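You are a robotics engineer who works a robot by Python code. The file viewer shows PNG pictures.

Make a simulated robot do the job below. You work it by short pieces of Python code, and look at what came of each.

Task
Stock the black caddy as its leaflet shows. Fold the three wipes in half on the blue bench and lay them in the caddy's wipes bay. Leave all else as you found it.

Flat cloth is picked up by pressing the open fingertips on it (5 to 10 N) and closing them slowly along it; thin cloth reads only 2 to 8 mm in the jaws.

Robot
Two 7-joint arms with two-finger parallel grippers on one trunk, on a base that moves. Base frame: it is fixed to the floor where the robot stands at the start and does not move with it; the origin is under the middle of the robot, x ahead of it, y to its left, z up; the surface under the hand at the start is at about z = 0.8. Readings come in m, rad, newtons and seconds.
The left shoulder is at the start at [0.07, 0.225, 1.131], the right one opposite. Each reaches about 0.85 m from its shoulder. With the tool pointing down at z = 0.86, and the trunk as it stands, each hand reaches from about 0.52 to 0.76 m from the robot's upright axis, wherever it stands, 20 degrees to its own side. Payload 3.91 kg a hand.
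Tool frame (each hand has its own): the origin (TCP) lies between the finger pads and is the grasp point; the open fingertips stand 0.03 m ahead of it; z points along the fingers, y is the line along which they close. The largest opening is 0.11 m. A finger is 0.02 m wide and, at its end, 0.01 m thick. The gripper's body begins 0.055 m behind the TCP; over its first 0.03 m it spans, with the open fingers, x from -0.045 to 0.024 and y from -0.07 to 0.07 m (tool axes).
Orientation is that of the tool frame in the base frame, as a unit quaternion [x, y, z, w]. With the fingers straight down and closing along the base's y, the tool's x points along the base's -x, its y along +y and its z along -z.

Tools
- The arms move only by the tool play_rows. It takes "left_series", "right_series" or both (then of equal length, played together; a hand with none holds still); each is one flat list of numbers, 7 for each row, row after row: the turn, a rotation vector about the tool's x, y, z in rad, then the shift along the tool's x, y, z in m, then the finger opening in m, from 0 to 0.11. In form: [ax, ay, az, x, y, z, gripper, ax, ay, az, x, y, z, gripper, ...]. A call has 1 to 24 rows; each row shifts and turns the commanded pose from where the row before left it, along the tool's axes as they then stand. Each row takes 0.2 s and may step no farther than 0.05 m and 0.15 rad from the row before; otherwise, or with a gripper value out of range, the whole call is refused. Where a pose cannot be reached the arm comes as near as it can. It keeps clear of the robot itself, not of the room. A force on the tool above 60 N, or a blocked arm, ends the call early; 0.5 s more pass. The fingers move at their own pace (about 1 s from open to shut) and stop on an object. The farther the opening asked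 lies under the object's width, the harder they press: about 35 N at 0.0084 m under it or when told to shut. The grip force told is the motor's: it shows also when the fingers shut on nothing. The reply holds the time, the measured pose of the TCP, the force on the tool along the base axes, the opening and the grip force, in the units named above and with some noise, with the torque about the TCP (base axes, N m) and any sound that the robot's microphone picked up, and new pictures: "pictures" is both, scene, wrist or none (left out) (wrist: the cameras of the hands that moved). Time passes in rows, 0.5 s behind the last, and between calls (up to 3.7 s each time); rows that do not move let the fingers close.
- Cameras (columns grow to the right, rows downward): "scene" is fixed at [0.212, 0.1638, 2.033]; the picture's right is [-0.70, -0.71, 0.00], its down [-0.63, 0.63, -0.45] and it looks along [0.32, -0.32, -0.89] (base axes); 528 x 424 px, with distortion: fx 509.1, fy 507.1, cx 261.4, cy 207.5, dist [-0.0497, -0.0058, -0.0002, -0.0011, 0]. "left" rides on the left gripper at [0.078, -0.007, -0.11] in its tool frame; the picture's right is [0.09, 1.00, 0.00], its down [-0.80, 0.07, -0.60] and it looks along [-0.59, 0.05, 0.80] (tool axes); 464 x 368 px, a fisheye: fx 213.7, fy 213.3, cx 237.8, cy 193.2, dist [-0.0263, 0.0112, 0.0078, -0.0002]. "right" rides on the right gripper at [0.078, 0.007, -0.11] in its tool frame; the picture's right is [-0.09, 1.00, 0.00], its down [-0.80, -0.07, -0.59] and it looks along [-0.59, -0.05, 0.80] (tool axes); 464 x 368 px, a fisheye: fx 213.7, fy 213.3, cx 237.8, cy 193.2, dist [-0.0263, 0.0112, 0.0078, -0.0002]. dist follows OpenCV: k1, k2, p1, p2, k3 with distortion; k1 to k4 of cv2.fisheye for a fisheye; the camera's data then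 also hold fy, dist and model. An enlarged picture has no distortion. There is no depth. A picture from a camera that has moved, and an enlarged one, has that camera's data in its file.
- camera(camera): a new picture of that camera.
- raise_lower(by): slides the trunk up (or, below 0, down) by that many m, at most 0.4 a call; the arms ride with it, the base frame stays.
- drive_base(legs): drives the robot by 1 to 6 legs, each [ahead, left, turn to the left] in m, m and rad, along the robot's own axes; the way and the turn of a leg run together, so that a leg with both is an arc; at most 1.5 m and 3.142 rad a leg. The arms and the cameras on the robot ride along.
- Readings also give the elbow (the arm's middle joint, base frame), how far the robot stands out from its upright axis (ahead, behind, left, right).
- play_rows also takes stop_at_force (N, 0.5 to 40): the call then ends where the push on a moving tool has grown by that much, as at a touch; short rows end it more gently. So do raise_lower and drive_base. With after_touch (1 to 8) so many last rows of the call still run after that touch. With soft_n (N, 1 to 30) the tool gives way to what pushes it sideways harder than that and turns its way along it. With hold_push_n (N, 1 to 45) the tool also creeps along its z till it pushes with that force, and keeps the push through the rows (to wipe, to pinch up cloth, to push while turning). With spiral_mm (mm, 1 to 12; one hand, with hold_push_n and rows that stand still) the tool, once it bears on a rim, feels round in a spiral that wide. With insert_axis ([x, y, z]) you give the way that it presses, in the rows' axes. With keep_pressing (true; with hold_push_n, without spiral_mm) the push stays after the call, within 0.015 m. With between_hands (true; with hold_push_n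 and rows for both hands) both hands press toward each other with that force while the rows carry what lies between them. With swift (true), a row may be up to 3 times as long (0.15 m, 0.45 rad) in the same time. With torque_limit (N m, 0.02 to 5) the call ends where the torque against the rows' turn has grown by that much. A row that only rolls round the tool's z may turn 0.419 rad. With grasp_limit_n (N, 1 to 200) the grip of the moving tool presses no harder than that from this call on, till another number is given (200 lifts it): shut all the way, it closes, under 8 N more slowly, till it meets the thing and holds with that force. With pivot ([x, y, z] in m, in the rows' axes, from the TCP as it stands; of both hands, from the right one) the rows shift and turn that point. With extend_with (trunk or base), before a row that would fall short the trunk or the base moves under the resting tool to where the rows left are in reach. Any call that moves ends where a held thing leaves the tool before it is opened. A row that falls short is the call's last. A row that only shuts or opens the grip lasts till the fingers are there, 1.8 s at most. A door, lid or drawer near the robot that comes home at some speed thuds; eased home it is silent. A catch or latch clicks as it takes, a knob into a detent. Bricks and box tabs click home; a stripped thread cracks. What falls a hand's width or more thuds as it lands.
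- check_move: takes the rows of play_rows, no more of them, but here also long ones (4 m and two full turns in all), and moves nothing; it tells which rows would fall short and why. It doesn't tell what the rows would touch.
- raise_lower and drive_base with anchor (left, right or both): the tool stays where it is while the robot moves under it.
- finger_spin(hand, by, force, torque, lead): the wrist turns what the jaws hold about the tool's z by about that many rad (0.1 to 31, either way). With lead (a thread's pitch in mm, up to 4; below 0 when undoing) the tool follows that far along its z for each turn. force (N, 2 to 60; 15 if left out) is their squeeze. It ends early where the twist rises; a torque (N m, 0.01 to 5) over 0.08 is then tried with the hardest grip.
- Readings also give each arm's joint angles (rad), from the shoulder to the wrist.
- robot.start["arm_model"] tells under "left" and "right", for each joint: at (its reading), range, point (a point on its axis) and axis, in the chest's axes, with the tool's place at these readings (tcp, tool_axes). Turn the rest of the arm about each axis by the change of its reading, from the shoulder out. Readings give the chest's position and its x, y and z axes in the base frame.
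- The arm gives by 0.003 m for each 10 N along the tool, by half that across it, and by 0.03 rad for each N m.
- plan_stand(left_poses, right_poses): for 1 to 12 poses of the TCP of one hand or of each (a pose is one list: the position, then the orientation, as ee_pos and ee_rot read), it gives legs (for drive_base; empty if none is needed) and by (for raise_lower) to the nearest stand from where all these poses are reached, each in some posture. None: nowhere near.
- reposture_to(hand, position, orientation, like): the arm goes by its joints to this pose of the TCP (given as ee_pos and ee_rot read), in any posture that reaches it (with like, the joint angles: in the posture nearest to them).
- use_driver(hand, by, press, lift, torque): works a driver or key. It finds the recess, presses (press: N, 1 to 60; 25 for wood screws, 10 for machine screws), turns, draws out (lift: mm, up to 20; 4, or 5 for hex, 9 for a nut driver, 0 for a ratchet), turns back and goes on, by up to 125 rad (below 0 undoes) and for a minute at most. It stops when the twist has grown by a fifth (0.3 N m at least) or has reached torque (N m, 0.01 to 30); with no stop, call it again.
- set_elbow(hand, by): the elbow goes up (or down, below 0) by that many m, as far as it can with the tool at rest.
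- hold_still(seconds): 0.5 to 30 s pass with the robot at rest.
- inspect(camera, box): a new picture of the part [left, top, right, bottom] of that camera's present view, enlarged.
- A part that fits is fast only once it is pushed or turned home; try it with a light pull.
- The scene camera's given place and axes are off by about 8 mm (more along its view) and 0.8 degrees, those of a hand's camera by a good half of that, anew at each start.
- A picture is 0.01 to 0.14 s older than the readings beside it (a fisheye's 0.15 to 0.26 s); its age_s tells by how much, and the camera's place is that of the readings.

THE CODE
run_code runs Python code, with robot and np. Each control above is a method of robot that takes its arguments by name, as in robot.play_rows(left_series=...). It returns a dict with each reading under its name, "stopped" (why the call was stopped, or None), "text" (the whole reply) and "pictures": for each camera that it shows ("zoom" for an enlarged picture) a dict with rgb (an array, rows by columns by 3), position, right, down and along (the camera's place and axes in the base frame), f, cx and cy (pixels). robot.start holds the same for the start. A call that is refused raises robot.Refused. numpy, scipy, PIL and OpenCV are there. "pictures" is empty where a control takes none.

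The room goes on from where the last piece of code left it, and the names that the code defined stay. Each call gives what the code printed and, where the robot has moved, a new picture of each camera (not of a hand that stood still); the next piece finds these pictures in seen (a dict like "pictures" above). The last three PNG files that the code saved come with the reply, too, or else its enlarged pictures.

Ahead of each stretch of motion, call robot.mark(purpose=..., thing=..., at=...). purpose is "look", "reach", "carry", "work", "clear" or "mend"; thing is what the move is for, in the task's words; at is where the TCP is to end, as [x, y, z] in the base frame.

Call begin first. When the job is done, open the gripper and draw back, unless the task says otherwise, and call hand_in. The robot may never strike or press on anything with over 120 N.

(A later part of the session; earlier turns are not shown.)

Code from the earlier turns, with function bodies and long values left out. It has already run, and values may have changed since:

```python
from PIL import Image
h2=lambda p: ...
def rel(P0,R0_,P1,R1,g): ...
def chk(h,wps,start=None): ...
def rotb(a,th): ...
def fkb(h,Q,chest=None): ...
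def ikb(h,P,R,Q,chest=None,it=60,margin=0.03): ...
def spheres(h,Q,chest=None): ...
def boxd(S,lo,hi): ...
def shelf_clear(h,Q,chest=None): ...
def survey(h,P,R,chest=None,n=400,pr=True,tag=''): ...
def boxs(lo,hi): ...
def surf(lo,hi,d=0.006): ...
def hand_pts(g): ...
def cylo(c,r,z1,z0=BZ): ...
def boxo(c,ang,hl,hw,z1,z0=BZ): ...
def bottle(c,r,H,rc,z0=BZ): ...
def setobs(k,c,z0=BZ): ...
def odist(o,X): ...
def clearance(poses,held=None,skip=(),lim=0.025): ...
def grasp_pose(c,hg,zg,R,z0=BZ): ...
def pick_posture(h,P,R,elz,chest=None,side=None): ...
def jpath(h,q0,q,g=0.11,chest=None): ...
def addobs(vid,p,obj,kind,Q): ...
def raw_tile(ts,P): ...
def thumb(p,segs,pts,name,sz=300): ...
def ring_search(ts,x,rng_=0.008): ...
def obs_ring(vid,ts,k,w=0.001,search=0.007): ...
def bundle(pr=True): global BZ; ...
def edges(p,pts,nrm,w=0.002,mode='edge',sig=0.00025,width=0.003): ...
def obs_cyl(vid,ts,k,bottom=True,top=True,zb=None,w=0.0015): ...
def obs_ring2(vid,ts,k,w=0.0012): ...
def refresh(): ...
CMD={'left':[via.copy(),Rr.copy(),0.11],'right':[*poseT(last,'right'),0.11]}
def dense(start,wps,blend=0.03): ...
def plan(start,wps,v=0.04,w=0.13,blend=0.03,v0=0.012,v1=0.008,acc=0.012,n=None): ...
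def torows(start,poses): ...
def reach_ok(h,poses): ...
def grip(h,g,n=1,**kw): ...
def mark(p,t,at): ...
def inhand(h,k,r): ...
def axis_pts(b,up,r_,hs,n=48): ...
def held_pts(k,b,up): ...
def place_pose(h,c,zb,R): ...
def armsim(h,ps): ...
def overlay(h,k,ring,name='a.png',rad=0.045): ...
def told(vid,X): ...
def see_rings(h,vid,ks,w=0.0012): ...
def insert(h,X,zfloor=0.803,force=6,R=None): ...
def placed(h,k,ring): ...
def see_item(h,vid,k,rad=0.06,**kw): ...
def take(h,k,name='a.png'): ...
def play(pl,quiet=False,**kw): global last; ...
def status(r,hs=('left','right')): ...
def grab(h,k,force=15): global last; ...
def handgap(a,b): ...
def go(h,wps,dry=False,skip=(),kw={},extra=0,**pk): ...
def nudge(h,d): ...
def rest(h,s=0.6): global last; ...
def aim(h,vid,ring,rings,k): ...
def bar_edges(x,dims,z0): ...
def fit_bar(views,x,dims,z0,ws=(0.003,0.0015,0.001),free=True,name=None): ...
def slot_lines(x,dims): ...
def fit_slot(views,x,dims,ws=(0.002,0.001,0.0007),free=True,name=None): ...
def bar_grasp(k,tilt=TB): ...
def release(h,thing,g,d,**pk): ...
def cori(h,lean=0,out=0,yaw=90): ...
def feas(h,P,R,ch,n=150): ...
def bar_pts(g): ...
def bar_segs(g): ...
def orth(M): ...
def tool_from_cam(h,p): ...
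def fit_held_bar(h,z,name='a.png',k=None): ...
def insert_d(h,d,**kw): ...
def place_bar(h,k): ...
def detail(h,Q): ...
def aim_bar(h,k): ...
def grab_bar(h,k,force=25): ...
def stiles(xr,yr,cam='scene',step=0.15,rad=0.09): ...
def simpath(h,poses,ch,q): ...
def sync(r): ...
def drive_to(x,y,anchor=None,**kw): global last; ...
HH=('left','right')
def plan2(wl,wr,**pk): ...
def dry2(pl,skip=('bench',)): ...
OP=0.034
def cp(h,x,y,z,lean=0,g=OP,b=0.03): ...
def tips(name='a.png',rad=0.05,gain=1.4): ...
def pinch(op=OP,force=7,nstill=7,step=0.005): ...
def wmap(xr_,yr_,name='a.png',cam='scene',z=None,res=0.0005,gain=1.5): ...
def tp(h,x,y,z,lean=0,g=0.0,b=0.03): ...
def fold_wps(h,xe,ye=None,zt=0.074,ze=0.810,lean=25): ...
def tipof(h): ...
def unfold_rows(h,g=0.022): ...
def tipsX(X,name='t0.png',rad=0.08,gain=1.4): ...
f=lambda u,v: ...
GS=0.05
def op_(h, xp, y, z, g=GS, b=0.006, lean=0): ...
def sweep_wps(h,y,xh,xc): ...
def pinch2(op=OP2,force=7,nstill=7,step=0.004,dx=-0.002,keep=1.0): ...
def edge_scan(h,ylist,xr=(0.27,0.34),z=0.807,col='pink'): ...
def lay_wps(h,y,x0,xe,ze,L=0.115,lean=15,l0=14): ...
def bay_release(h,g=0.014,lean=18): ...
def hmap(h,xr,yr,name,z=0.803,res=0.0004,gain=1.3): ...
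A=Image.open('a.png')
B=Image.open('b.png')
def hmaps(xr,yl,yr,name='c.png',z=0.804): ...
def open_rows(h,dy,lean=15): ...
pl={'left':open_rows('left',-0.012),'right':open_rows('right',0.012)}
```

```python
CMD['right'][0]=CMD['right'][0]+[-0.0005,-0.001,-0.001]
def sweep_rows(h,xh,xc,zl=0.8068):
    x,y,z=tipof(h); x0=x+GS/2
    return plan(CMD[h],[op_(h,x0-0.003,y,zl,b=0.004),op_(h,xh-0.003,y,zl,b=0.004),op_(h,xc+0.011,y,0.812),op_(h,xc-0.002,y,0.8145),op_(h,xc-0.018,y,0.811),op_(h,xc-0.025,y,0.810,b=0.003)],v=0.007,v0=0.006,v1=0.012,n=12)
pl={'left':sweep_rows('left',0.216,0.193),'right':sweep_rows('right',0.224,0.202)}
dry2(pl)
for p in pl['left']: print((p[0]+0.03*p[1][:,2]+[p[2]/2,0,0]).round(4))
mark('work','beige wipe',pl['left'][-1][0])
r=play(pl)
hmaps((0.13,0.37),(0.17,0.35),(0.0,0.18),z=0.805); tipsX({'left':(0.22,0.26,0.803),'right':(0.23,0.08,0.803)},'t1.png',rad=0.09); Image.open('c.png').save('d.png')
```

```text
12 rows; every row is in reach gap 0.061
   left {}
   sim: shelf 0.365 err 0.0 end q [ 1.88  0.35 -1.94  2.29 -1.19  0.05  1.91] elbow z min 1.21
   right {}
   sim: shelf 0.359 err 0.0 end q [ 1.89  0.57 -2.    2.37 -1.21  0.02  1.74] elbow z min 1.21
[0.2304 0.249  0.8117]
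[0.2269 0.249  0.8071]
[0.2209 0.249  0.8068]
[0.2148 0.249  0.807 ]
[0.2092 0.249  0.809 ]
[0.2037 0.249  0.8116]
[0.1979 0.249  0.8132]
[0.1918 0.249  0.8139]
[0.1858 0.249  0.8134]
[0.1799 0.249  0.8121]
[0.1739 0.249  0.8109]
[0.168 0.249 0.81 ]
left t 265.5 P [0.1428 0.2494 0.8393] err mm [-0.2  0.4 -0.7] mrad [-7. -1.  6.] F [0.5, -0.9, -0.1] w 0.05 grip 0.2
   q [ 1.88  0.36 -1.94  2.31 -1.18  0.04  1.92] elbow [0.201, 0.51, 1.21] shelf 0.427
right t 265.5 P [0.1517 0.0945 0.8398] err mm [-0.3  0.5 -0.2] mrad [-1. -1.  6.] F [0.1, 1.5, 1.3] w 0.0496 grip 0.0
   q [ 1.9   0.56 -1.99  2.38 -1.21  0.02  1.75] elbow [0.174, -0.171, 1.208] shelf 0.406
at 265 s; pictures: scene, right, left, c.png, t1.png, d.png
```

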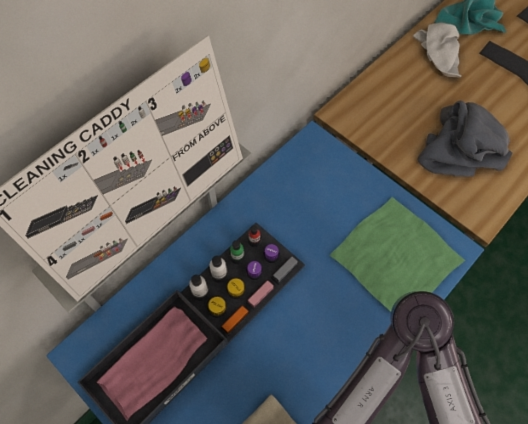

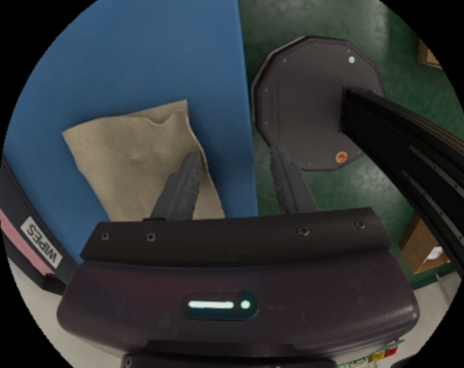

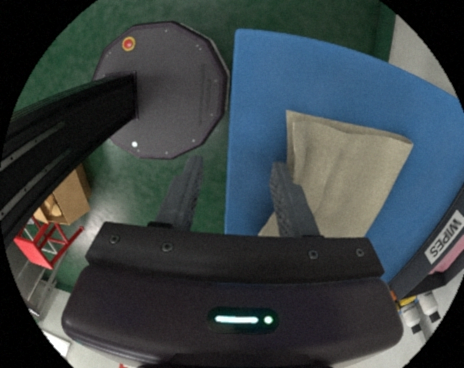

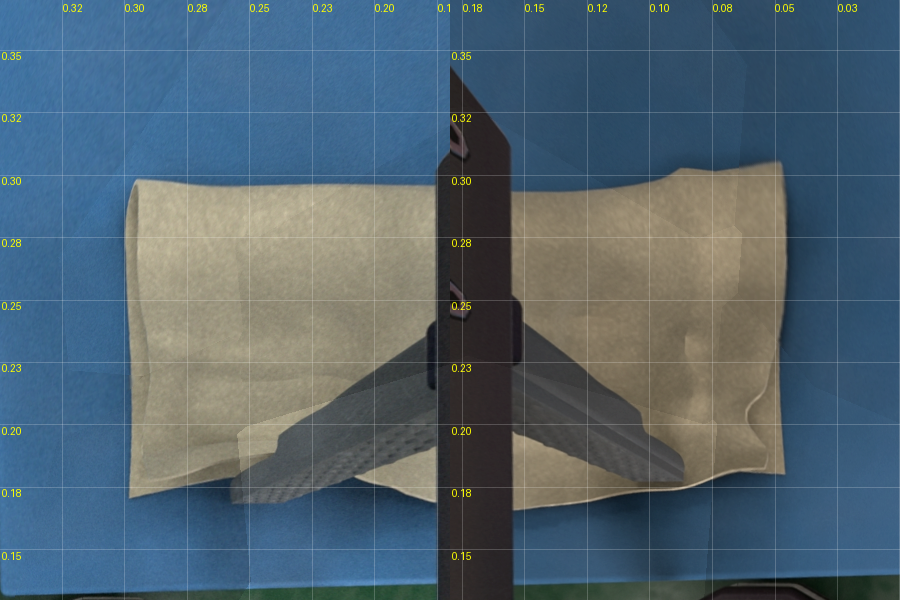

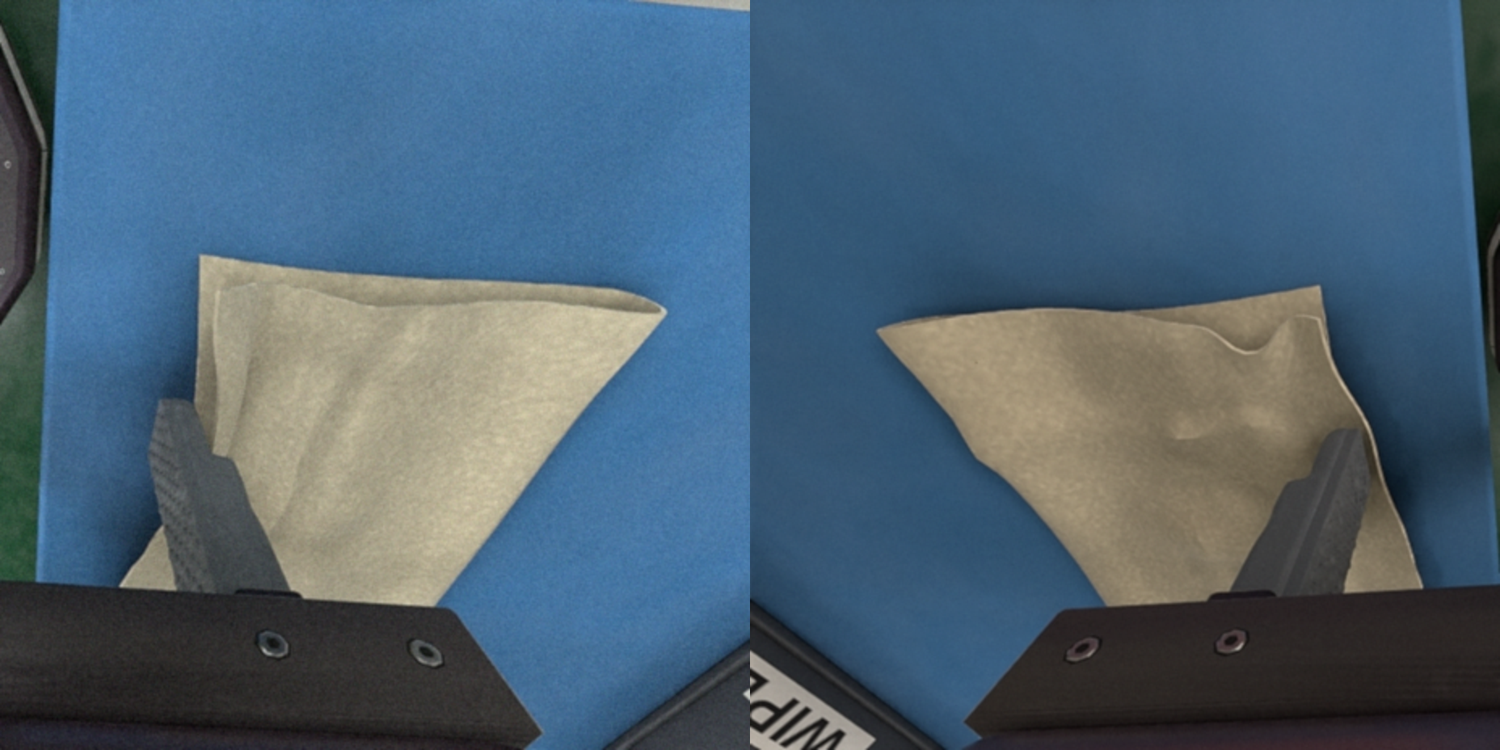

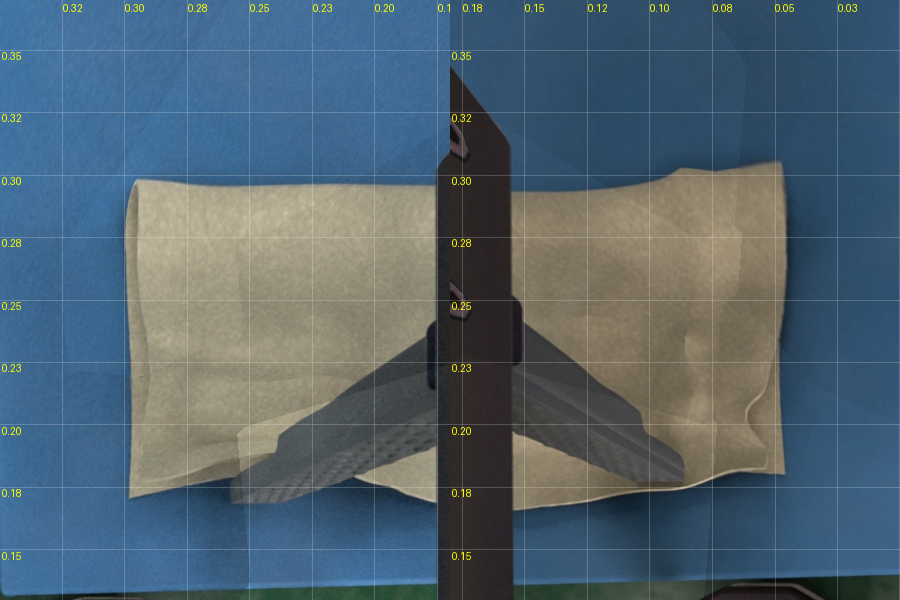

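```python
G2=0.031
def to_fold(h,xf,yf):
    T=tipof(h); xt=xf+0.004-G2/2
    return plan(CMD[h],[tp(h,T[0]-0.002,T[1],0.84,0,GS,0.02),tp(h,xt-0.004,yf,0.84,-1.5,G2,0.02),tp(h,xt,yf,0.818,-1.5,G2,0)],v=0.035,n=9)
pl={'left':to_fold('left',0.2975,0.271),'right':to_fold('right',0.304,0.070)}
dry2(pl)
mark('reach','beige wipe',pl['left'][-1][0])
r=play(pl)
tipsX({'left':(0.24,0.27,0.803),'right':(0.245,0.07,0.803)},'t0.png',rad=0.09); tipsX({'left':(0.285,0.28,0.803),'right':(0.29,0.06,0.803)},'t1.png',rad=0.04)
for h,yl in (('left',[0.288,0.28,0.271,0.262]),('right',[0.054,0.062,0.07,0.08])):
    print(h,[(y,[float(v) for v in e]) for y,e in edge_scan(h,yl,xr=(0.27,0.33),z=0.806)])
```

```text
9 rows; every row is in reach gap 0.061
   left {}
   sim: shelf 0.287 err 0.0 end q [ 1.9   0.39 -2.03  1.84 -1.18  0.23  1.42] elbow z min 1.21
   right {}
   sim: shelf 0.282 err 0.0 end q [ 1.91  0.56 -2.06  1.88 -1.2   0.21  1.28] elbow z min 1.21
left t 268.1 P [0.2867 0.2717 0.8472] err mm [-0.1  0.7 -0.8] mrad [-1.  4.  6.] F [-0.2, -1.1, -0.3] w 0.0298 grip 0.0
   q [ 1.91  0.41 -2.04  1.86 -1.18  0.23  1.44] elbow [0.194, 0.525, 1.217] shelf 0.289
right t 268.1 P [0.2936 0.0702 0.8477] err mm [ 0.3  0.2 -0.3] mrad [-1.  1.  3.] F [-0.5, -0.7, 0.8] w 0.0304 grip 0.0
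   q [ 1.91  0.55 -2.05  1.9  -1.21  0.2   1.3 ] elbow [0.174, -0.171, 1.211] shelf 0.285
left [(0.288, [0.2912]), (0.28, [0.2914]), (0.271, [0.292, 0.3024, 0.3046, 0.3052]), (0.262, [0.2928, 0.3026, 0.3108, 0.311])]
right [(0.054, [0.2992]), (0.062, [0.2988]), (0.07, [0.2982, 0.3092, 0.322]), (0.08, [0.298, 0.3094, 0.3268])]
at 268 s; pictures: scene, right, left, t0.png, t1.png
```

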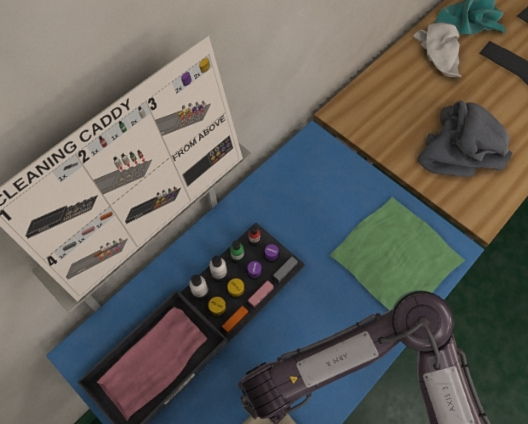

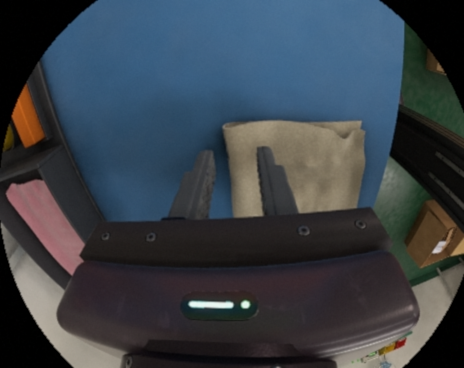

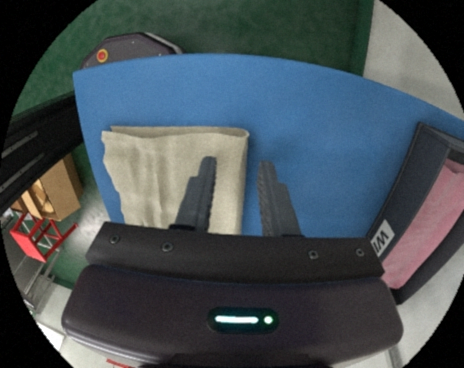

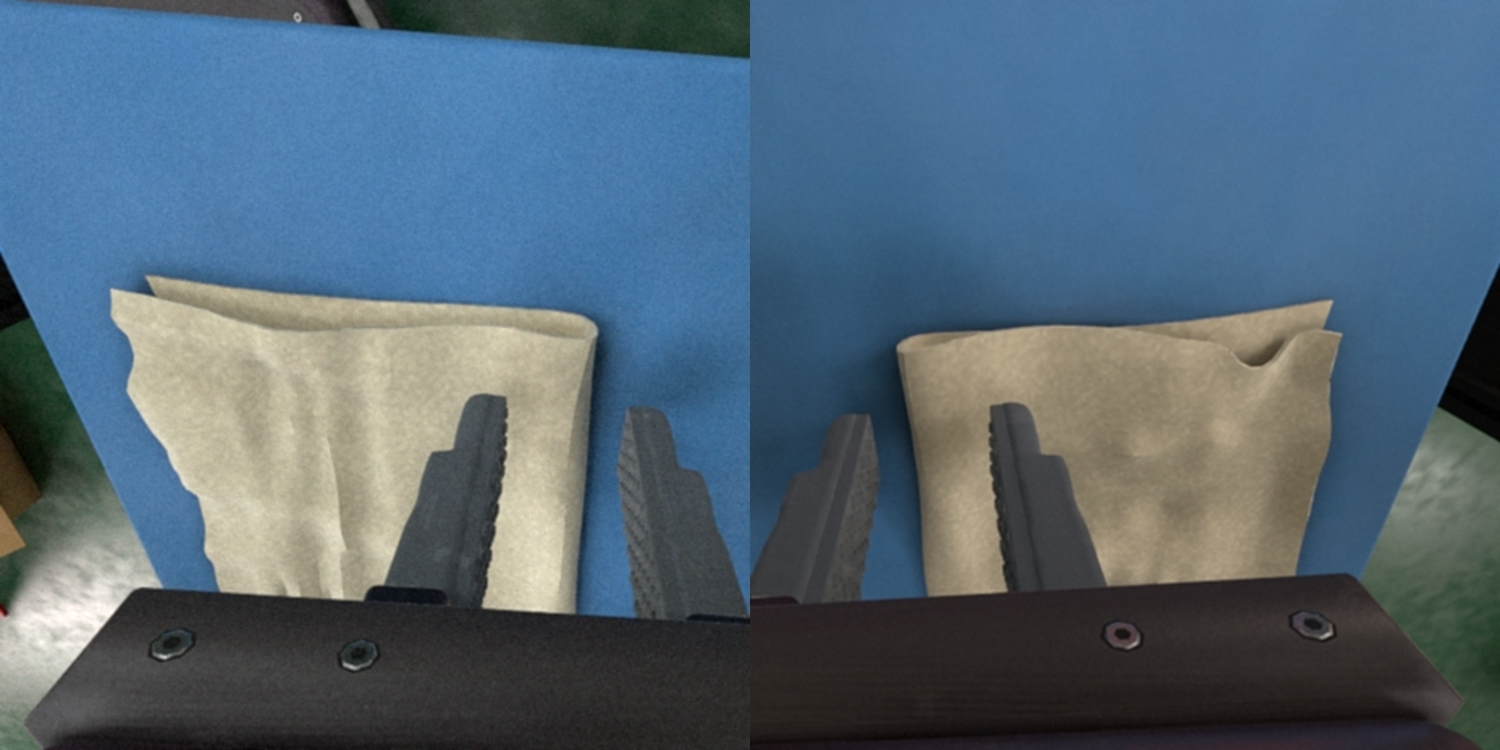

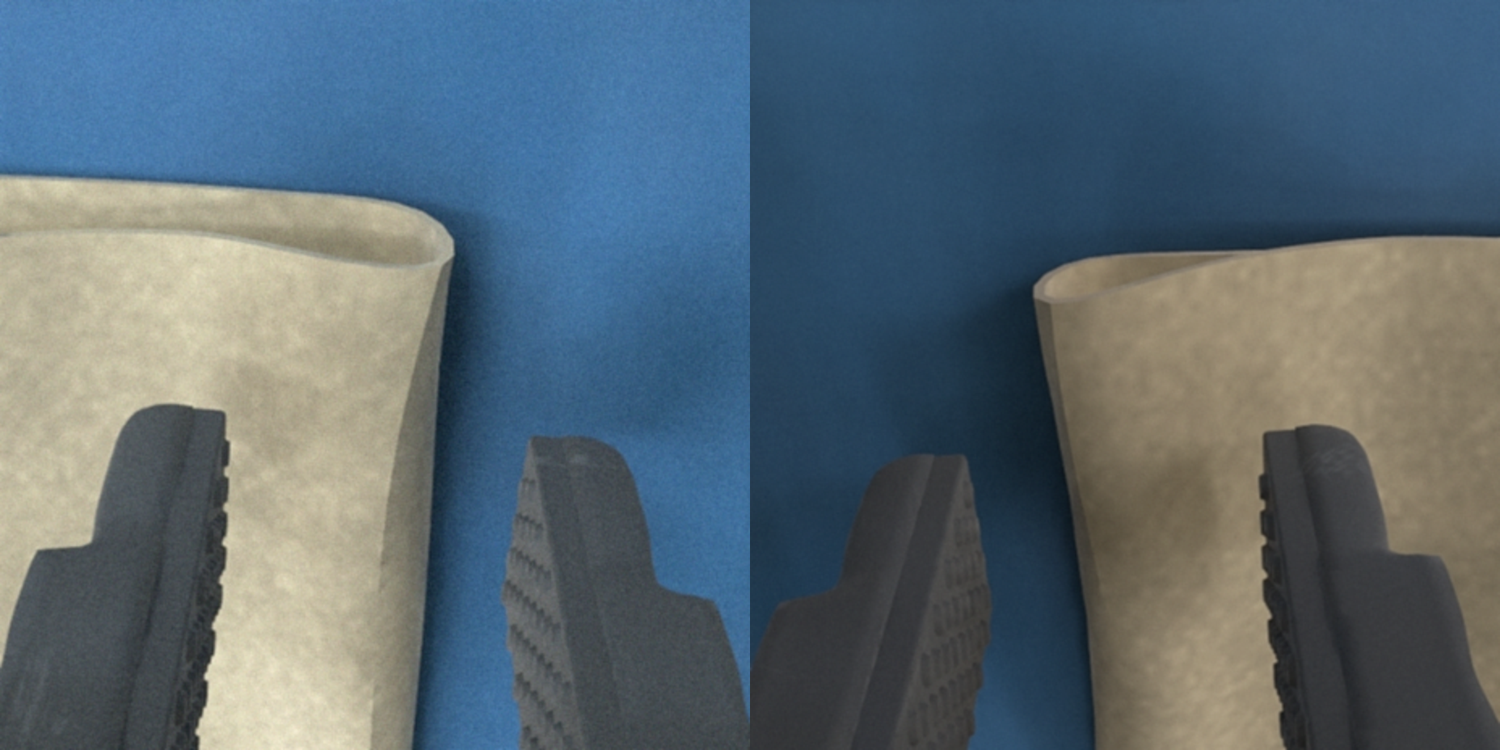

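```python
def pinch_fold(xs,ys,force=6):
    pl={h:plan(CMD[h],[tp(h,xs[h],ys[h],0.8135,-1.5,G2,0.003),tp(h,xs[h],ys[h],0.807,-1.5,G2,0)],n=3) for h in HH}
    play(pl,quiet=True)
    gs=[G2]*6+[0.026,0.021,0.017,0.013,0.009,0.005,0.0,0.0,0.0]
    return play({h:[(CMD[h][0],CMD[h][1],float(g)) for g in gs] for h in HH},hold_push_n=force,grasp_limit_n=40)
mark('reach','beige wipe',[0.281,0.271,0.833])
r=pinch_fold({'left':0.281,'right':0.2875},{'left':0.271,'right':0.070})
tipsX({'left':(0.24,0.27,0.803),'right':(0.245,0.07,0.803)},'t0.png',rad=0.09); tips('t1.png',rad=0.04)
```

```text
left t 278.4 P [0.283  0.2711 0.8333] err mm [0. 0. 0.] mrad [-4. -5.  6.] F [3.4, -0.9, 6.5] w 0.0062 grip 9.5
   q [ 1.88  0.41 -2.04  1.87 -1.16  0.19  1.44] elbow [0.197, 0.525, 1.208] shelf 0.293
right t 278.4 P [0.2893 0.0706 0.8322] err mm [0. 0. 0.] mrad [ 0. -1.  0.] F [1.4, -1.1, 6.1] w 0.0084 grip 32.7
   q [ 1.89  0.55 -2.08  1.9  -1.18  0.17  1.31] elbow [0.176, -0.17, 1.205] shelf 0.288
at 278 s; pictures: scene, right, left, t0.png, t1.png
```

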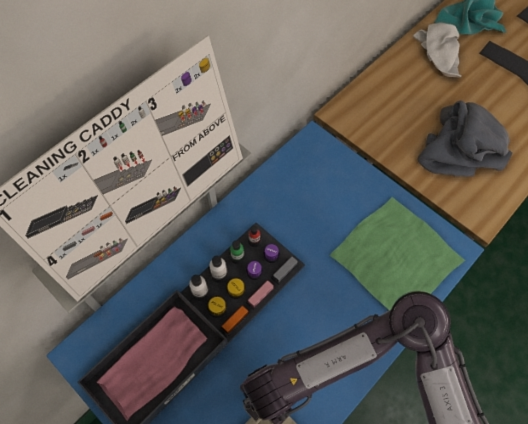

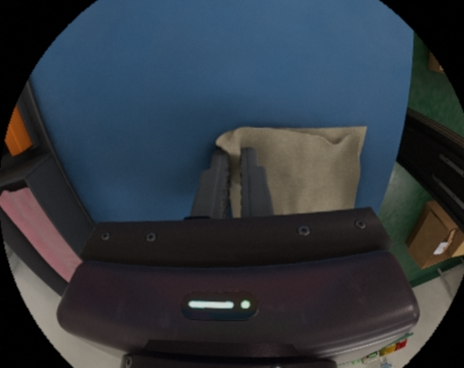

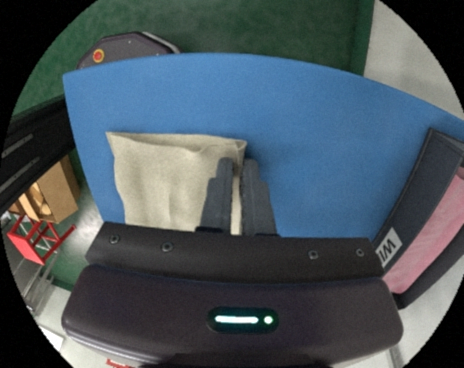

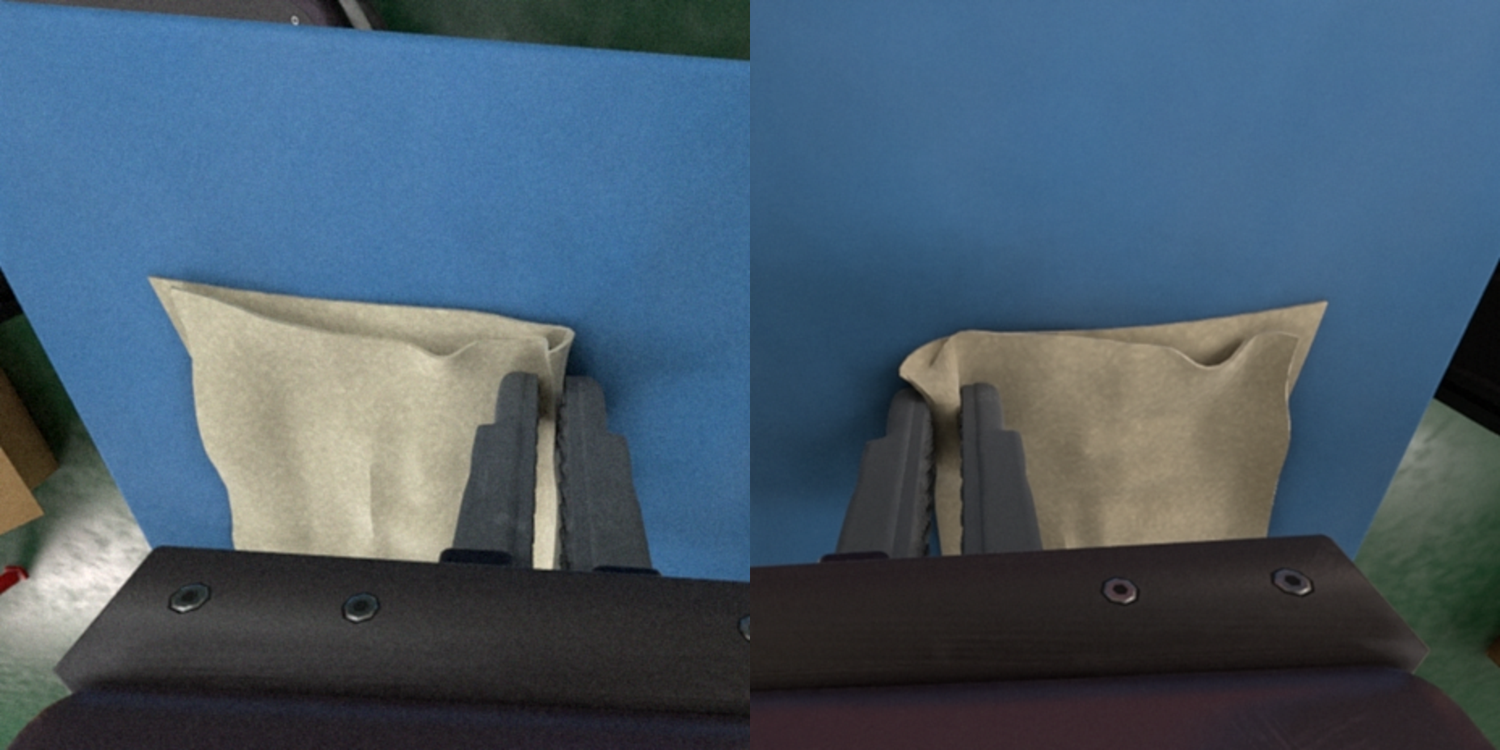

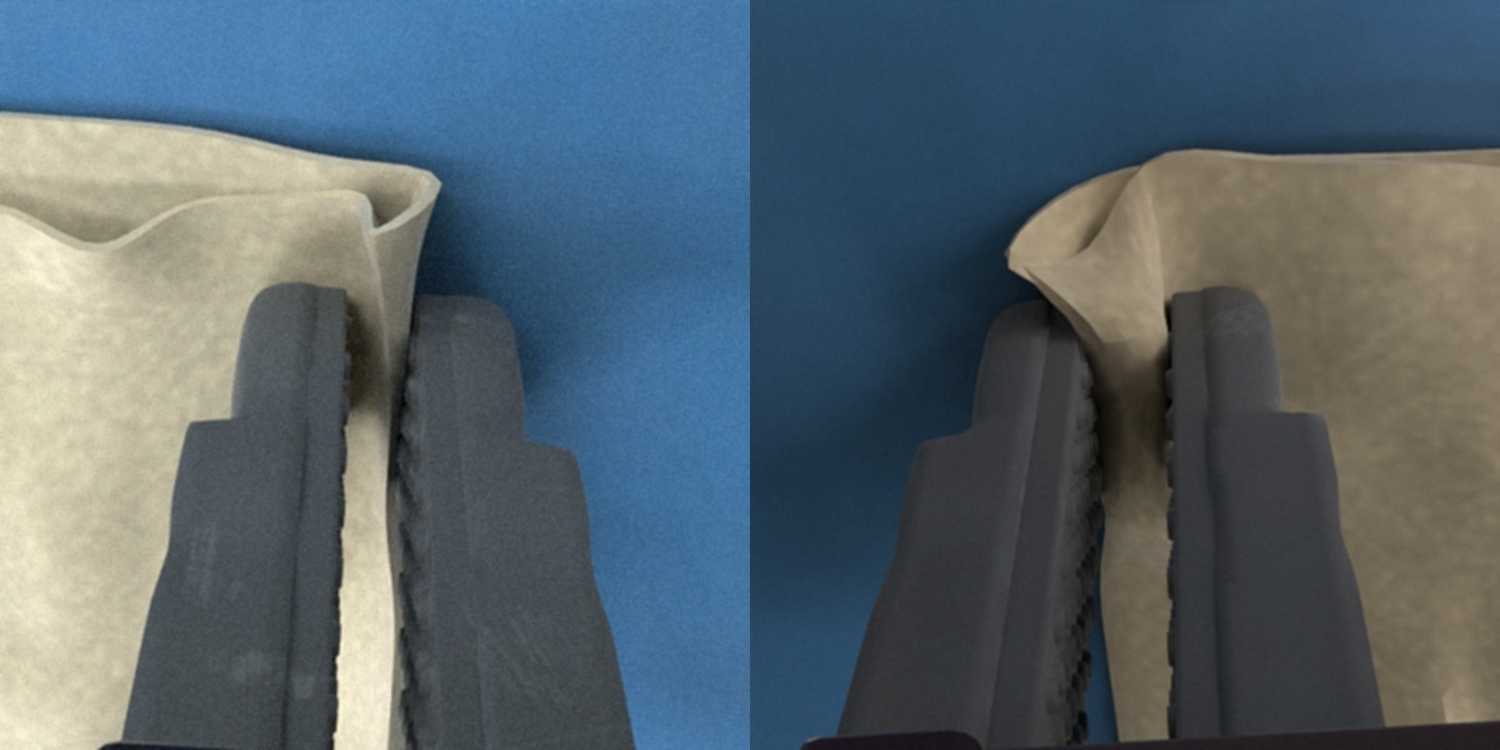

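```python
for h in HH: CMD[h][0]=CMD[h][0]+np.array([-0.001,0,-0.002])
pl={}
for h in HH:
    x,y,z=tipof(h); a=[tp(h,x,y,z+0.0015,-1.5,0.0)[:3],tp(h,x,y,z+0.003,-1.5,0.0)[:3],tp(h,x,y,z+0.004,-1.5,0.0)[:3]]
    pl[h]=a+plan(a[-1],[tp(h,x,y,0.835,0,0.0,0)],v=0.012,v0=0.003,acc=0.003,v1=0.012,n=5)
mark('carry','beige wipe',[0.36,0.28,1.0])
r=play(pl)
tipsX({'left':(0.25,0.27,0.815),'right':(0.255,0.07,0.815)},'t0.png',rad=0.09); tips('t1.png',rad=0.04)
```

```text
left t 280.5 P [0.2803 0.2715 0.8654] err mm [-0.9  0.4  0.4] mrad [-4. -1.  3.] F [-0.5, -0.7, -0.6] w 0.0022 grip 35.1
   q [ 1.94  0.44 -1.99  1.92 -1.21  0.22  1.47] elbow [0.189, 0.532, 1.224] shelf 0.303
right t 280.5 P [0.2878 0.0709 0.8646] err mm [ 0.3  0.3 -0.4] mrad [-7.  4. -3.] F [-1.2, 1.7, 0.8] w 0.0078 grip 31.1
   q [ 1.95  0.57 -2.03  1.95 -1.23  0.2   1.34] elbow [0.168, -0.1751, 1.22] shelf 0.297
at 280 s; pictures: scene, right, left, t0.png, t1.png
```

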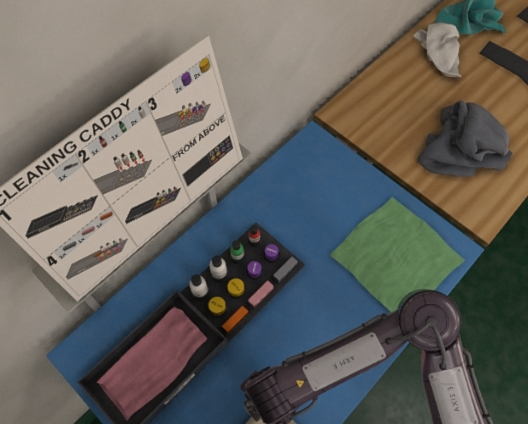

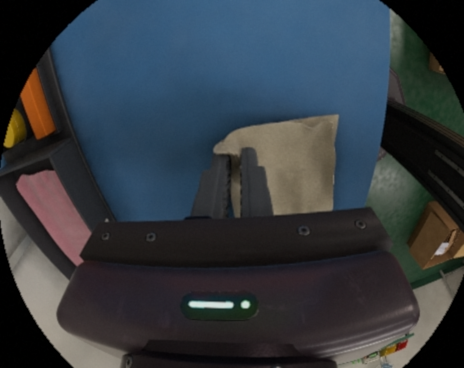

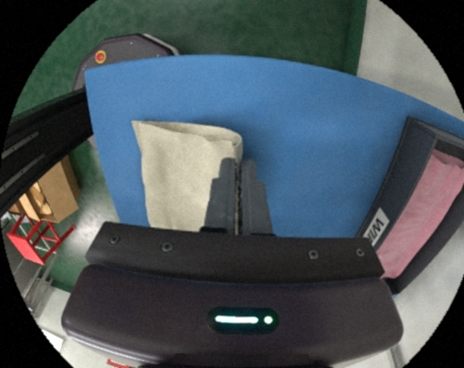

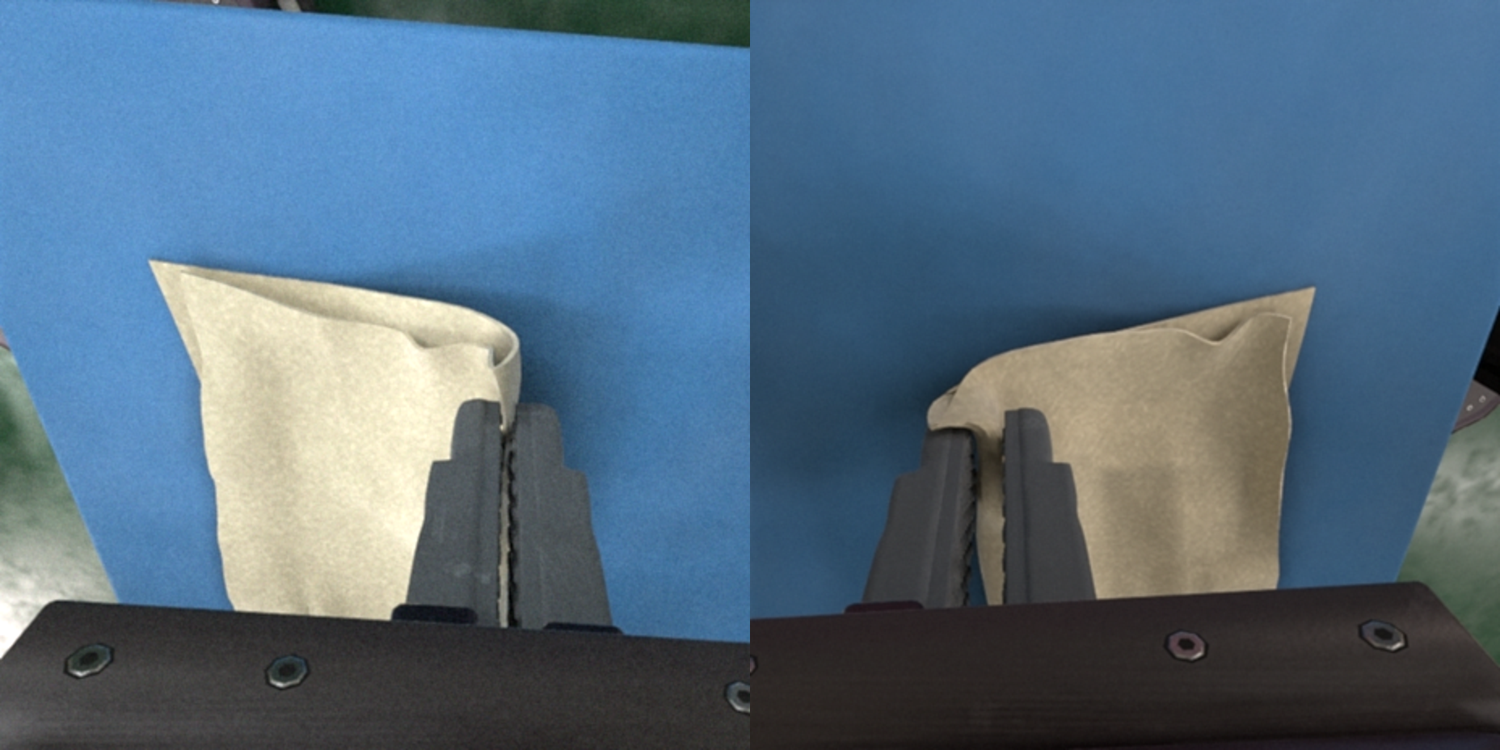

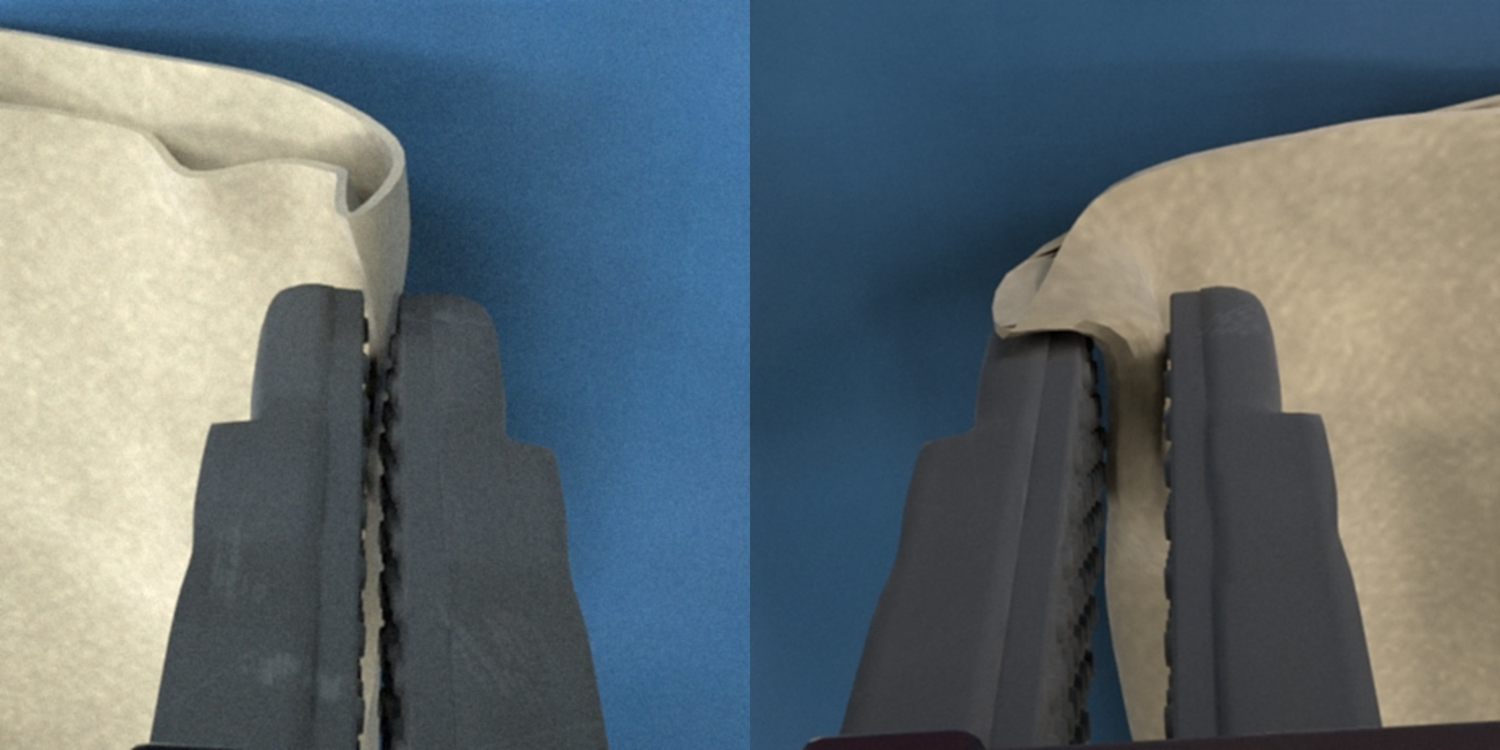

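```python
pl=plan2([tp('left',0.283,0.274,0.925,0,0.0,0.04),tp('left',0.40,0.2855,0.978,9,0.0,0)],[tp('right',0.289,0.074,0.925,0,0.0,0.04),tp('right',0.406,0.085,0.978,9,0.0,0)],v=0.02,v0=0.008,acc=0.004,v1=0.010)
dry2(pl)
mark('carry','beige wipe',pl['left'][-1][0])
r=play(pl)
tipsX({'left':(0.40,0.29,0.92),'right':(0.406,0.08,0.92)},'t1.png',rad=0.1)
```

```text
14 rows; every row is in reach gap 0.106
   left {}
   sim: shelf 0.212 err 0.0 end q [ 2.17  0.35 -1.98  1.54 -1.34  0.42  1.16] elbow z min 1.23
   right {}
   sim: shelf 0.208 err 0.0 end q [ 2.16  0.41 -1.98  1.53 -1.35  0.4   1.09] elbow z min 1.22
left t 283.9 P [0.3945 0.2869 1.0079] err mm [-0.8  1.4  0.3] mrad [-3. -1. -0.] F [-1.3, -1.6, -0.3] w 0.0022 grip 35.6
   q [ 2.27  0.34 -2.1   1.6  -1.22  0.49  1.22] elbow [0.153, 0.5049, 1.308] shelf 0.218
right t 283.9 P [0.4012 0.0854 1.0072] err mm [-0.1  0.4 -0.4] mrad [-3. -1. -0.] F [0.1, 0.1, -0.1] w 0.0078 grip 31.8
   q [ 2.24  0.38 -2.08  1.58 -1.26  0.46  1.14] elbow [0.151, -0.122, 1.3] shelf 0.213
at 284 s; pictures: scene, right, left, t1.png
```

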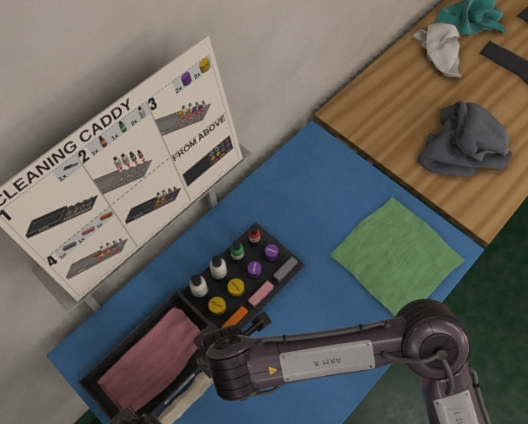

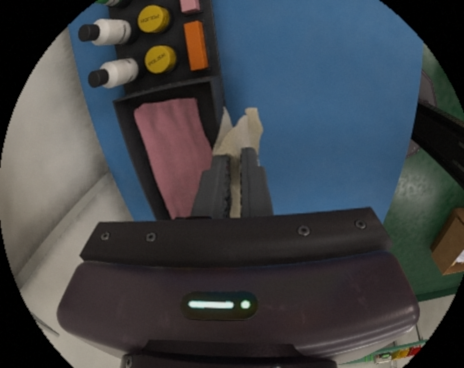

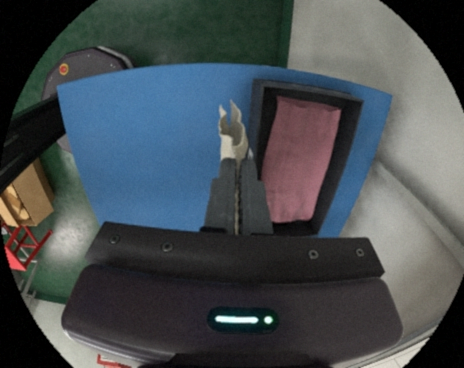

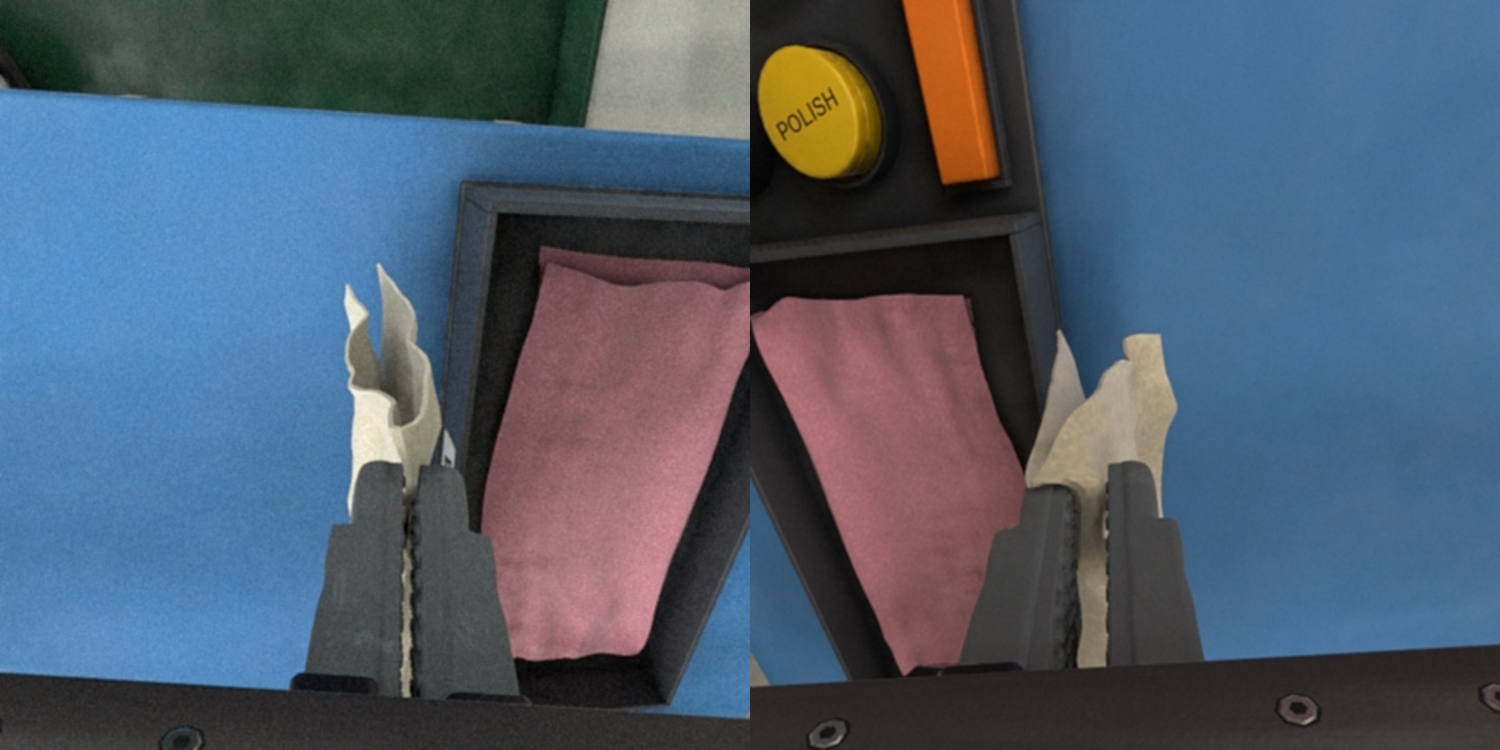

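```python
pl=plan2(lay_wps('left',0.2855,0.479,0.584,0.823,L=0.112,lean=18),lay_wps('right',0.084,0.485,0.588,0.823,L=0.112,lean=18),v=0.018,v0=0.008,acc=0.004,v1=0.008)
dry2(pl)
mark('carry','beige wipe',pl['left'][-1][0])
r=play(pl)
tipsX({'left':(0.54,0.29,0.815),'right':(0.545,0.08,0.815)},'t1.png',rad=0.1,gain=1.4)
wmap((0.42,0.66),(0.0,0.37),'w0.png',res=0.0004,z=0.815)
```

```text
18 rows; every row is in reach gap 0.107
   left {}
   sim: shelf 0.095 err 0.0 end q [ 1.73 -0.07 -2.4   0.66 -0.88  0.5   0.98] elbow z min 1.16
   right {}
   sim: shelf 0.091 err 0.0 end q [ 1.72 -0.02 -2.36  0.65 -0.9   0.48  0.9 ] elbow z min 1.16
left t 289.7 P [0.5737 0.2867 0.8509] err mm [-1.   1.2 -0.6] mrad [-4.  0. -3.] F [0.3, -2.4, 0.5] w 0.0022 grip 34.8
   q [ 1.7  -0.01 -2.2   0.66 -1.    0.35  0.84] elbow [0.223, 0.403, 1.159] shelf 0.097
right t 289.7 P [0.5787 0.0839 0.8512] err mm [-0.  -0.1 -0.3] mrad [-0. -4.  0.] F [-0.8, 1.3, 0.4] w 0.0078 grip 31.0
   q [ 1.69  0.02 -2.18  0.64 -1.01  0.34  0.77] elbow [0.222, -0.018, 1.155] shelf 0.091
at 290 s; pictures: scene, right, left, t1.png, w0.png
```

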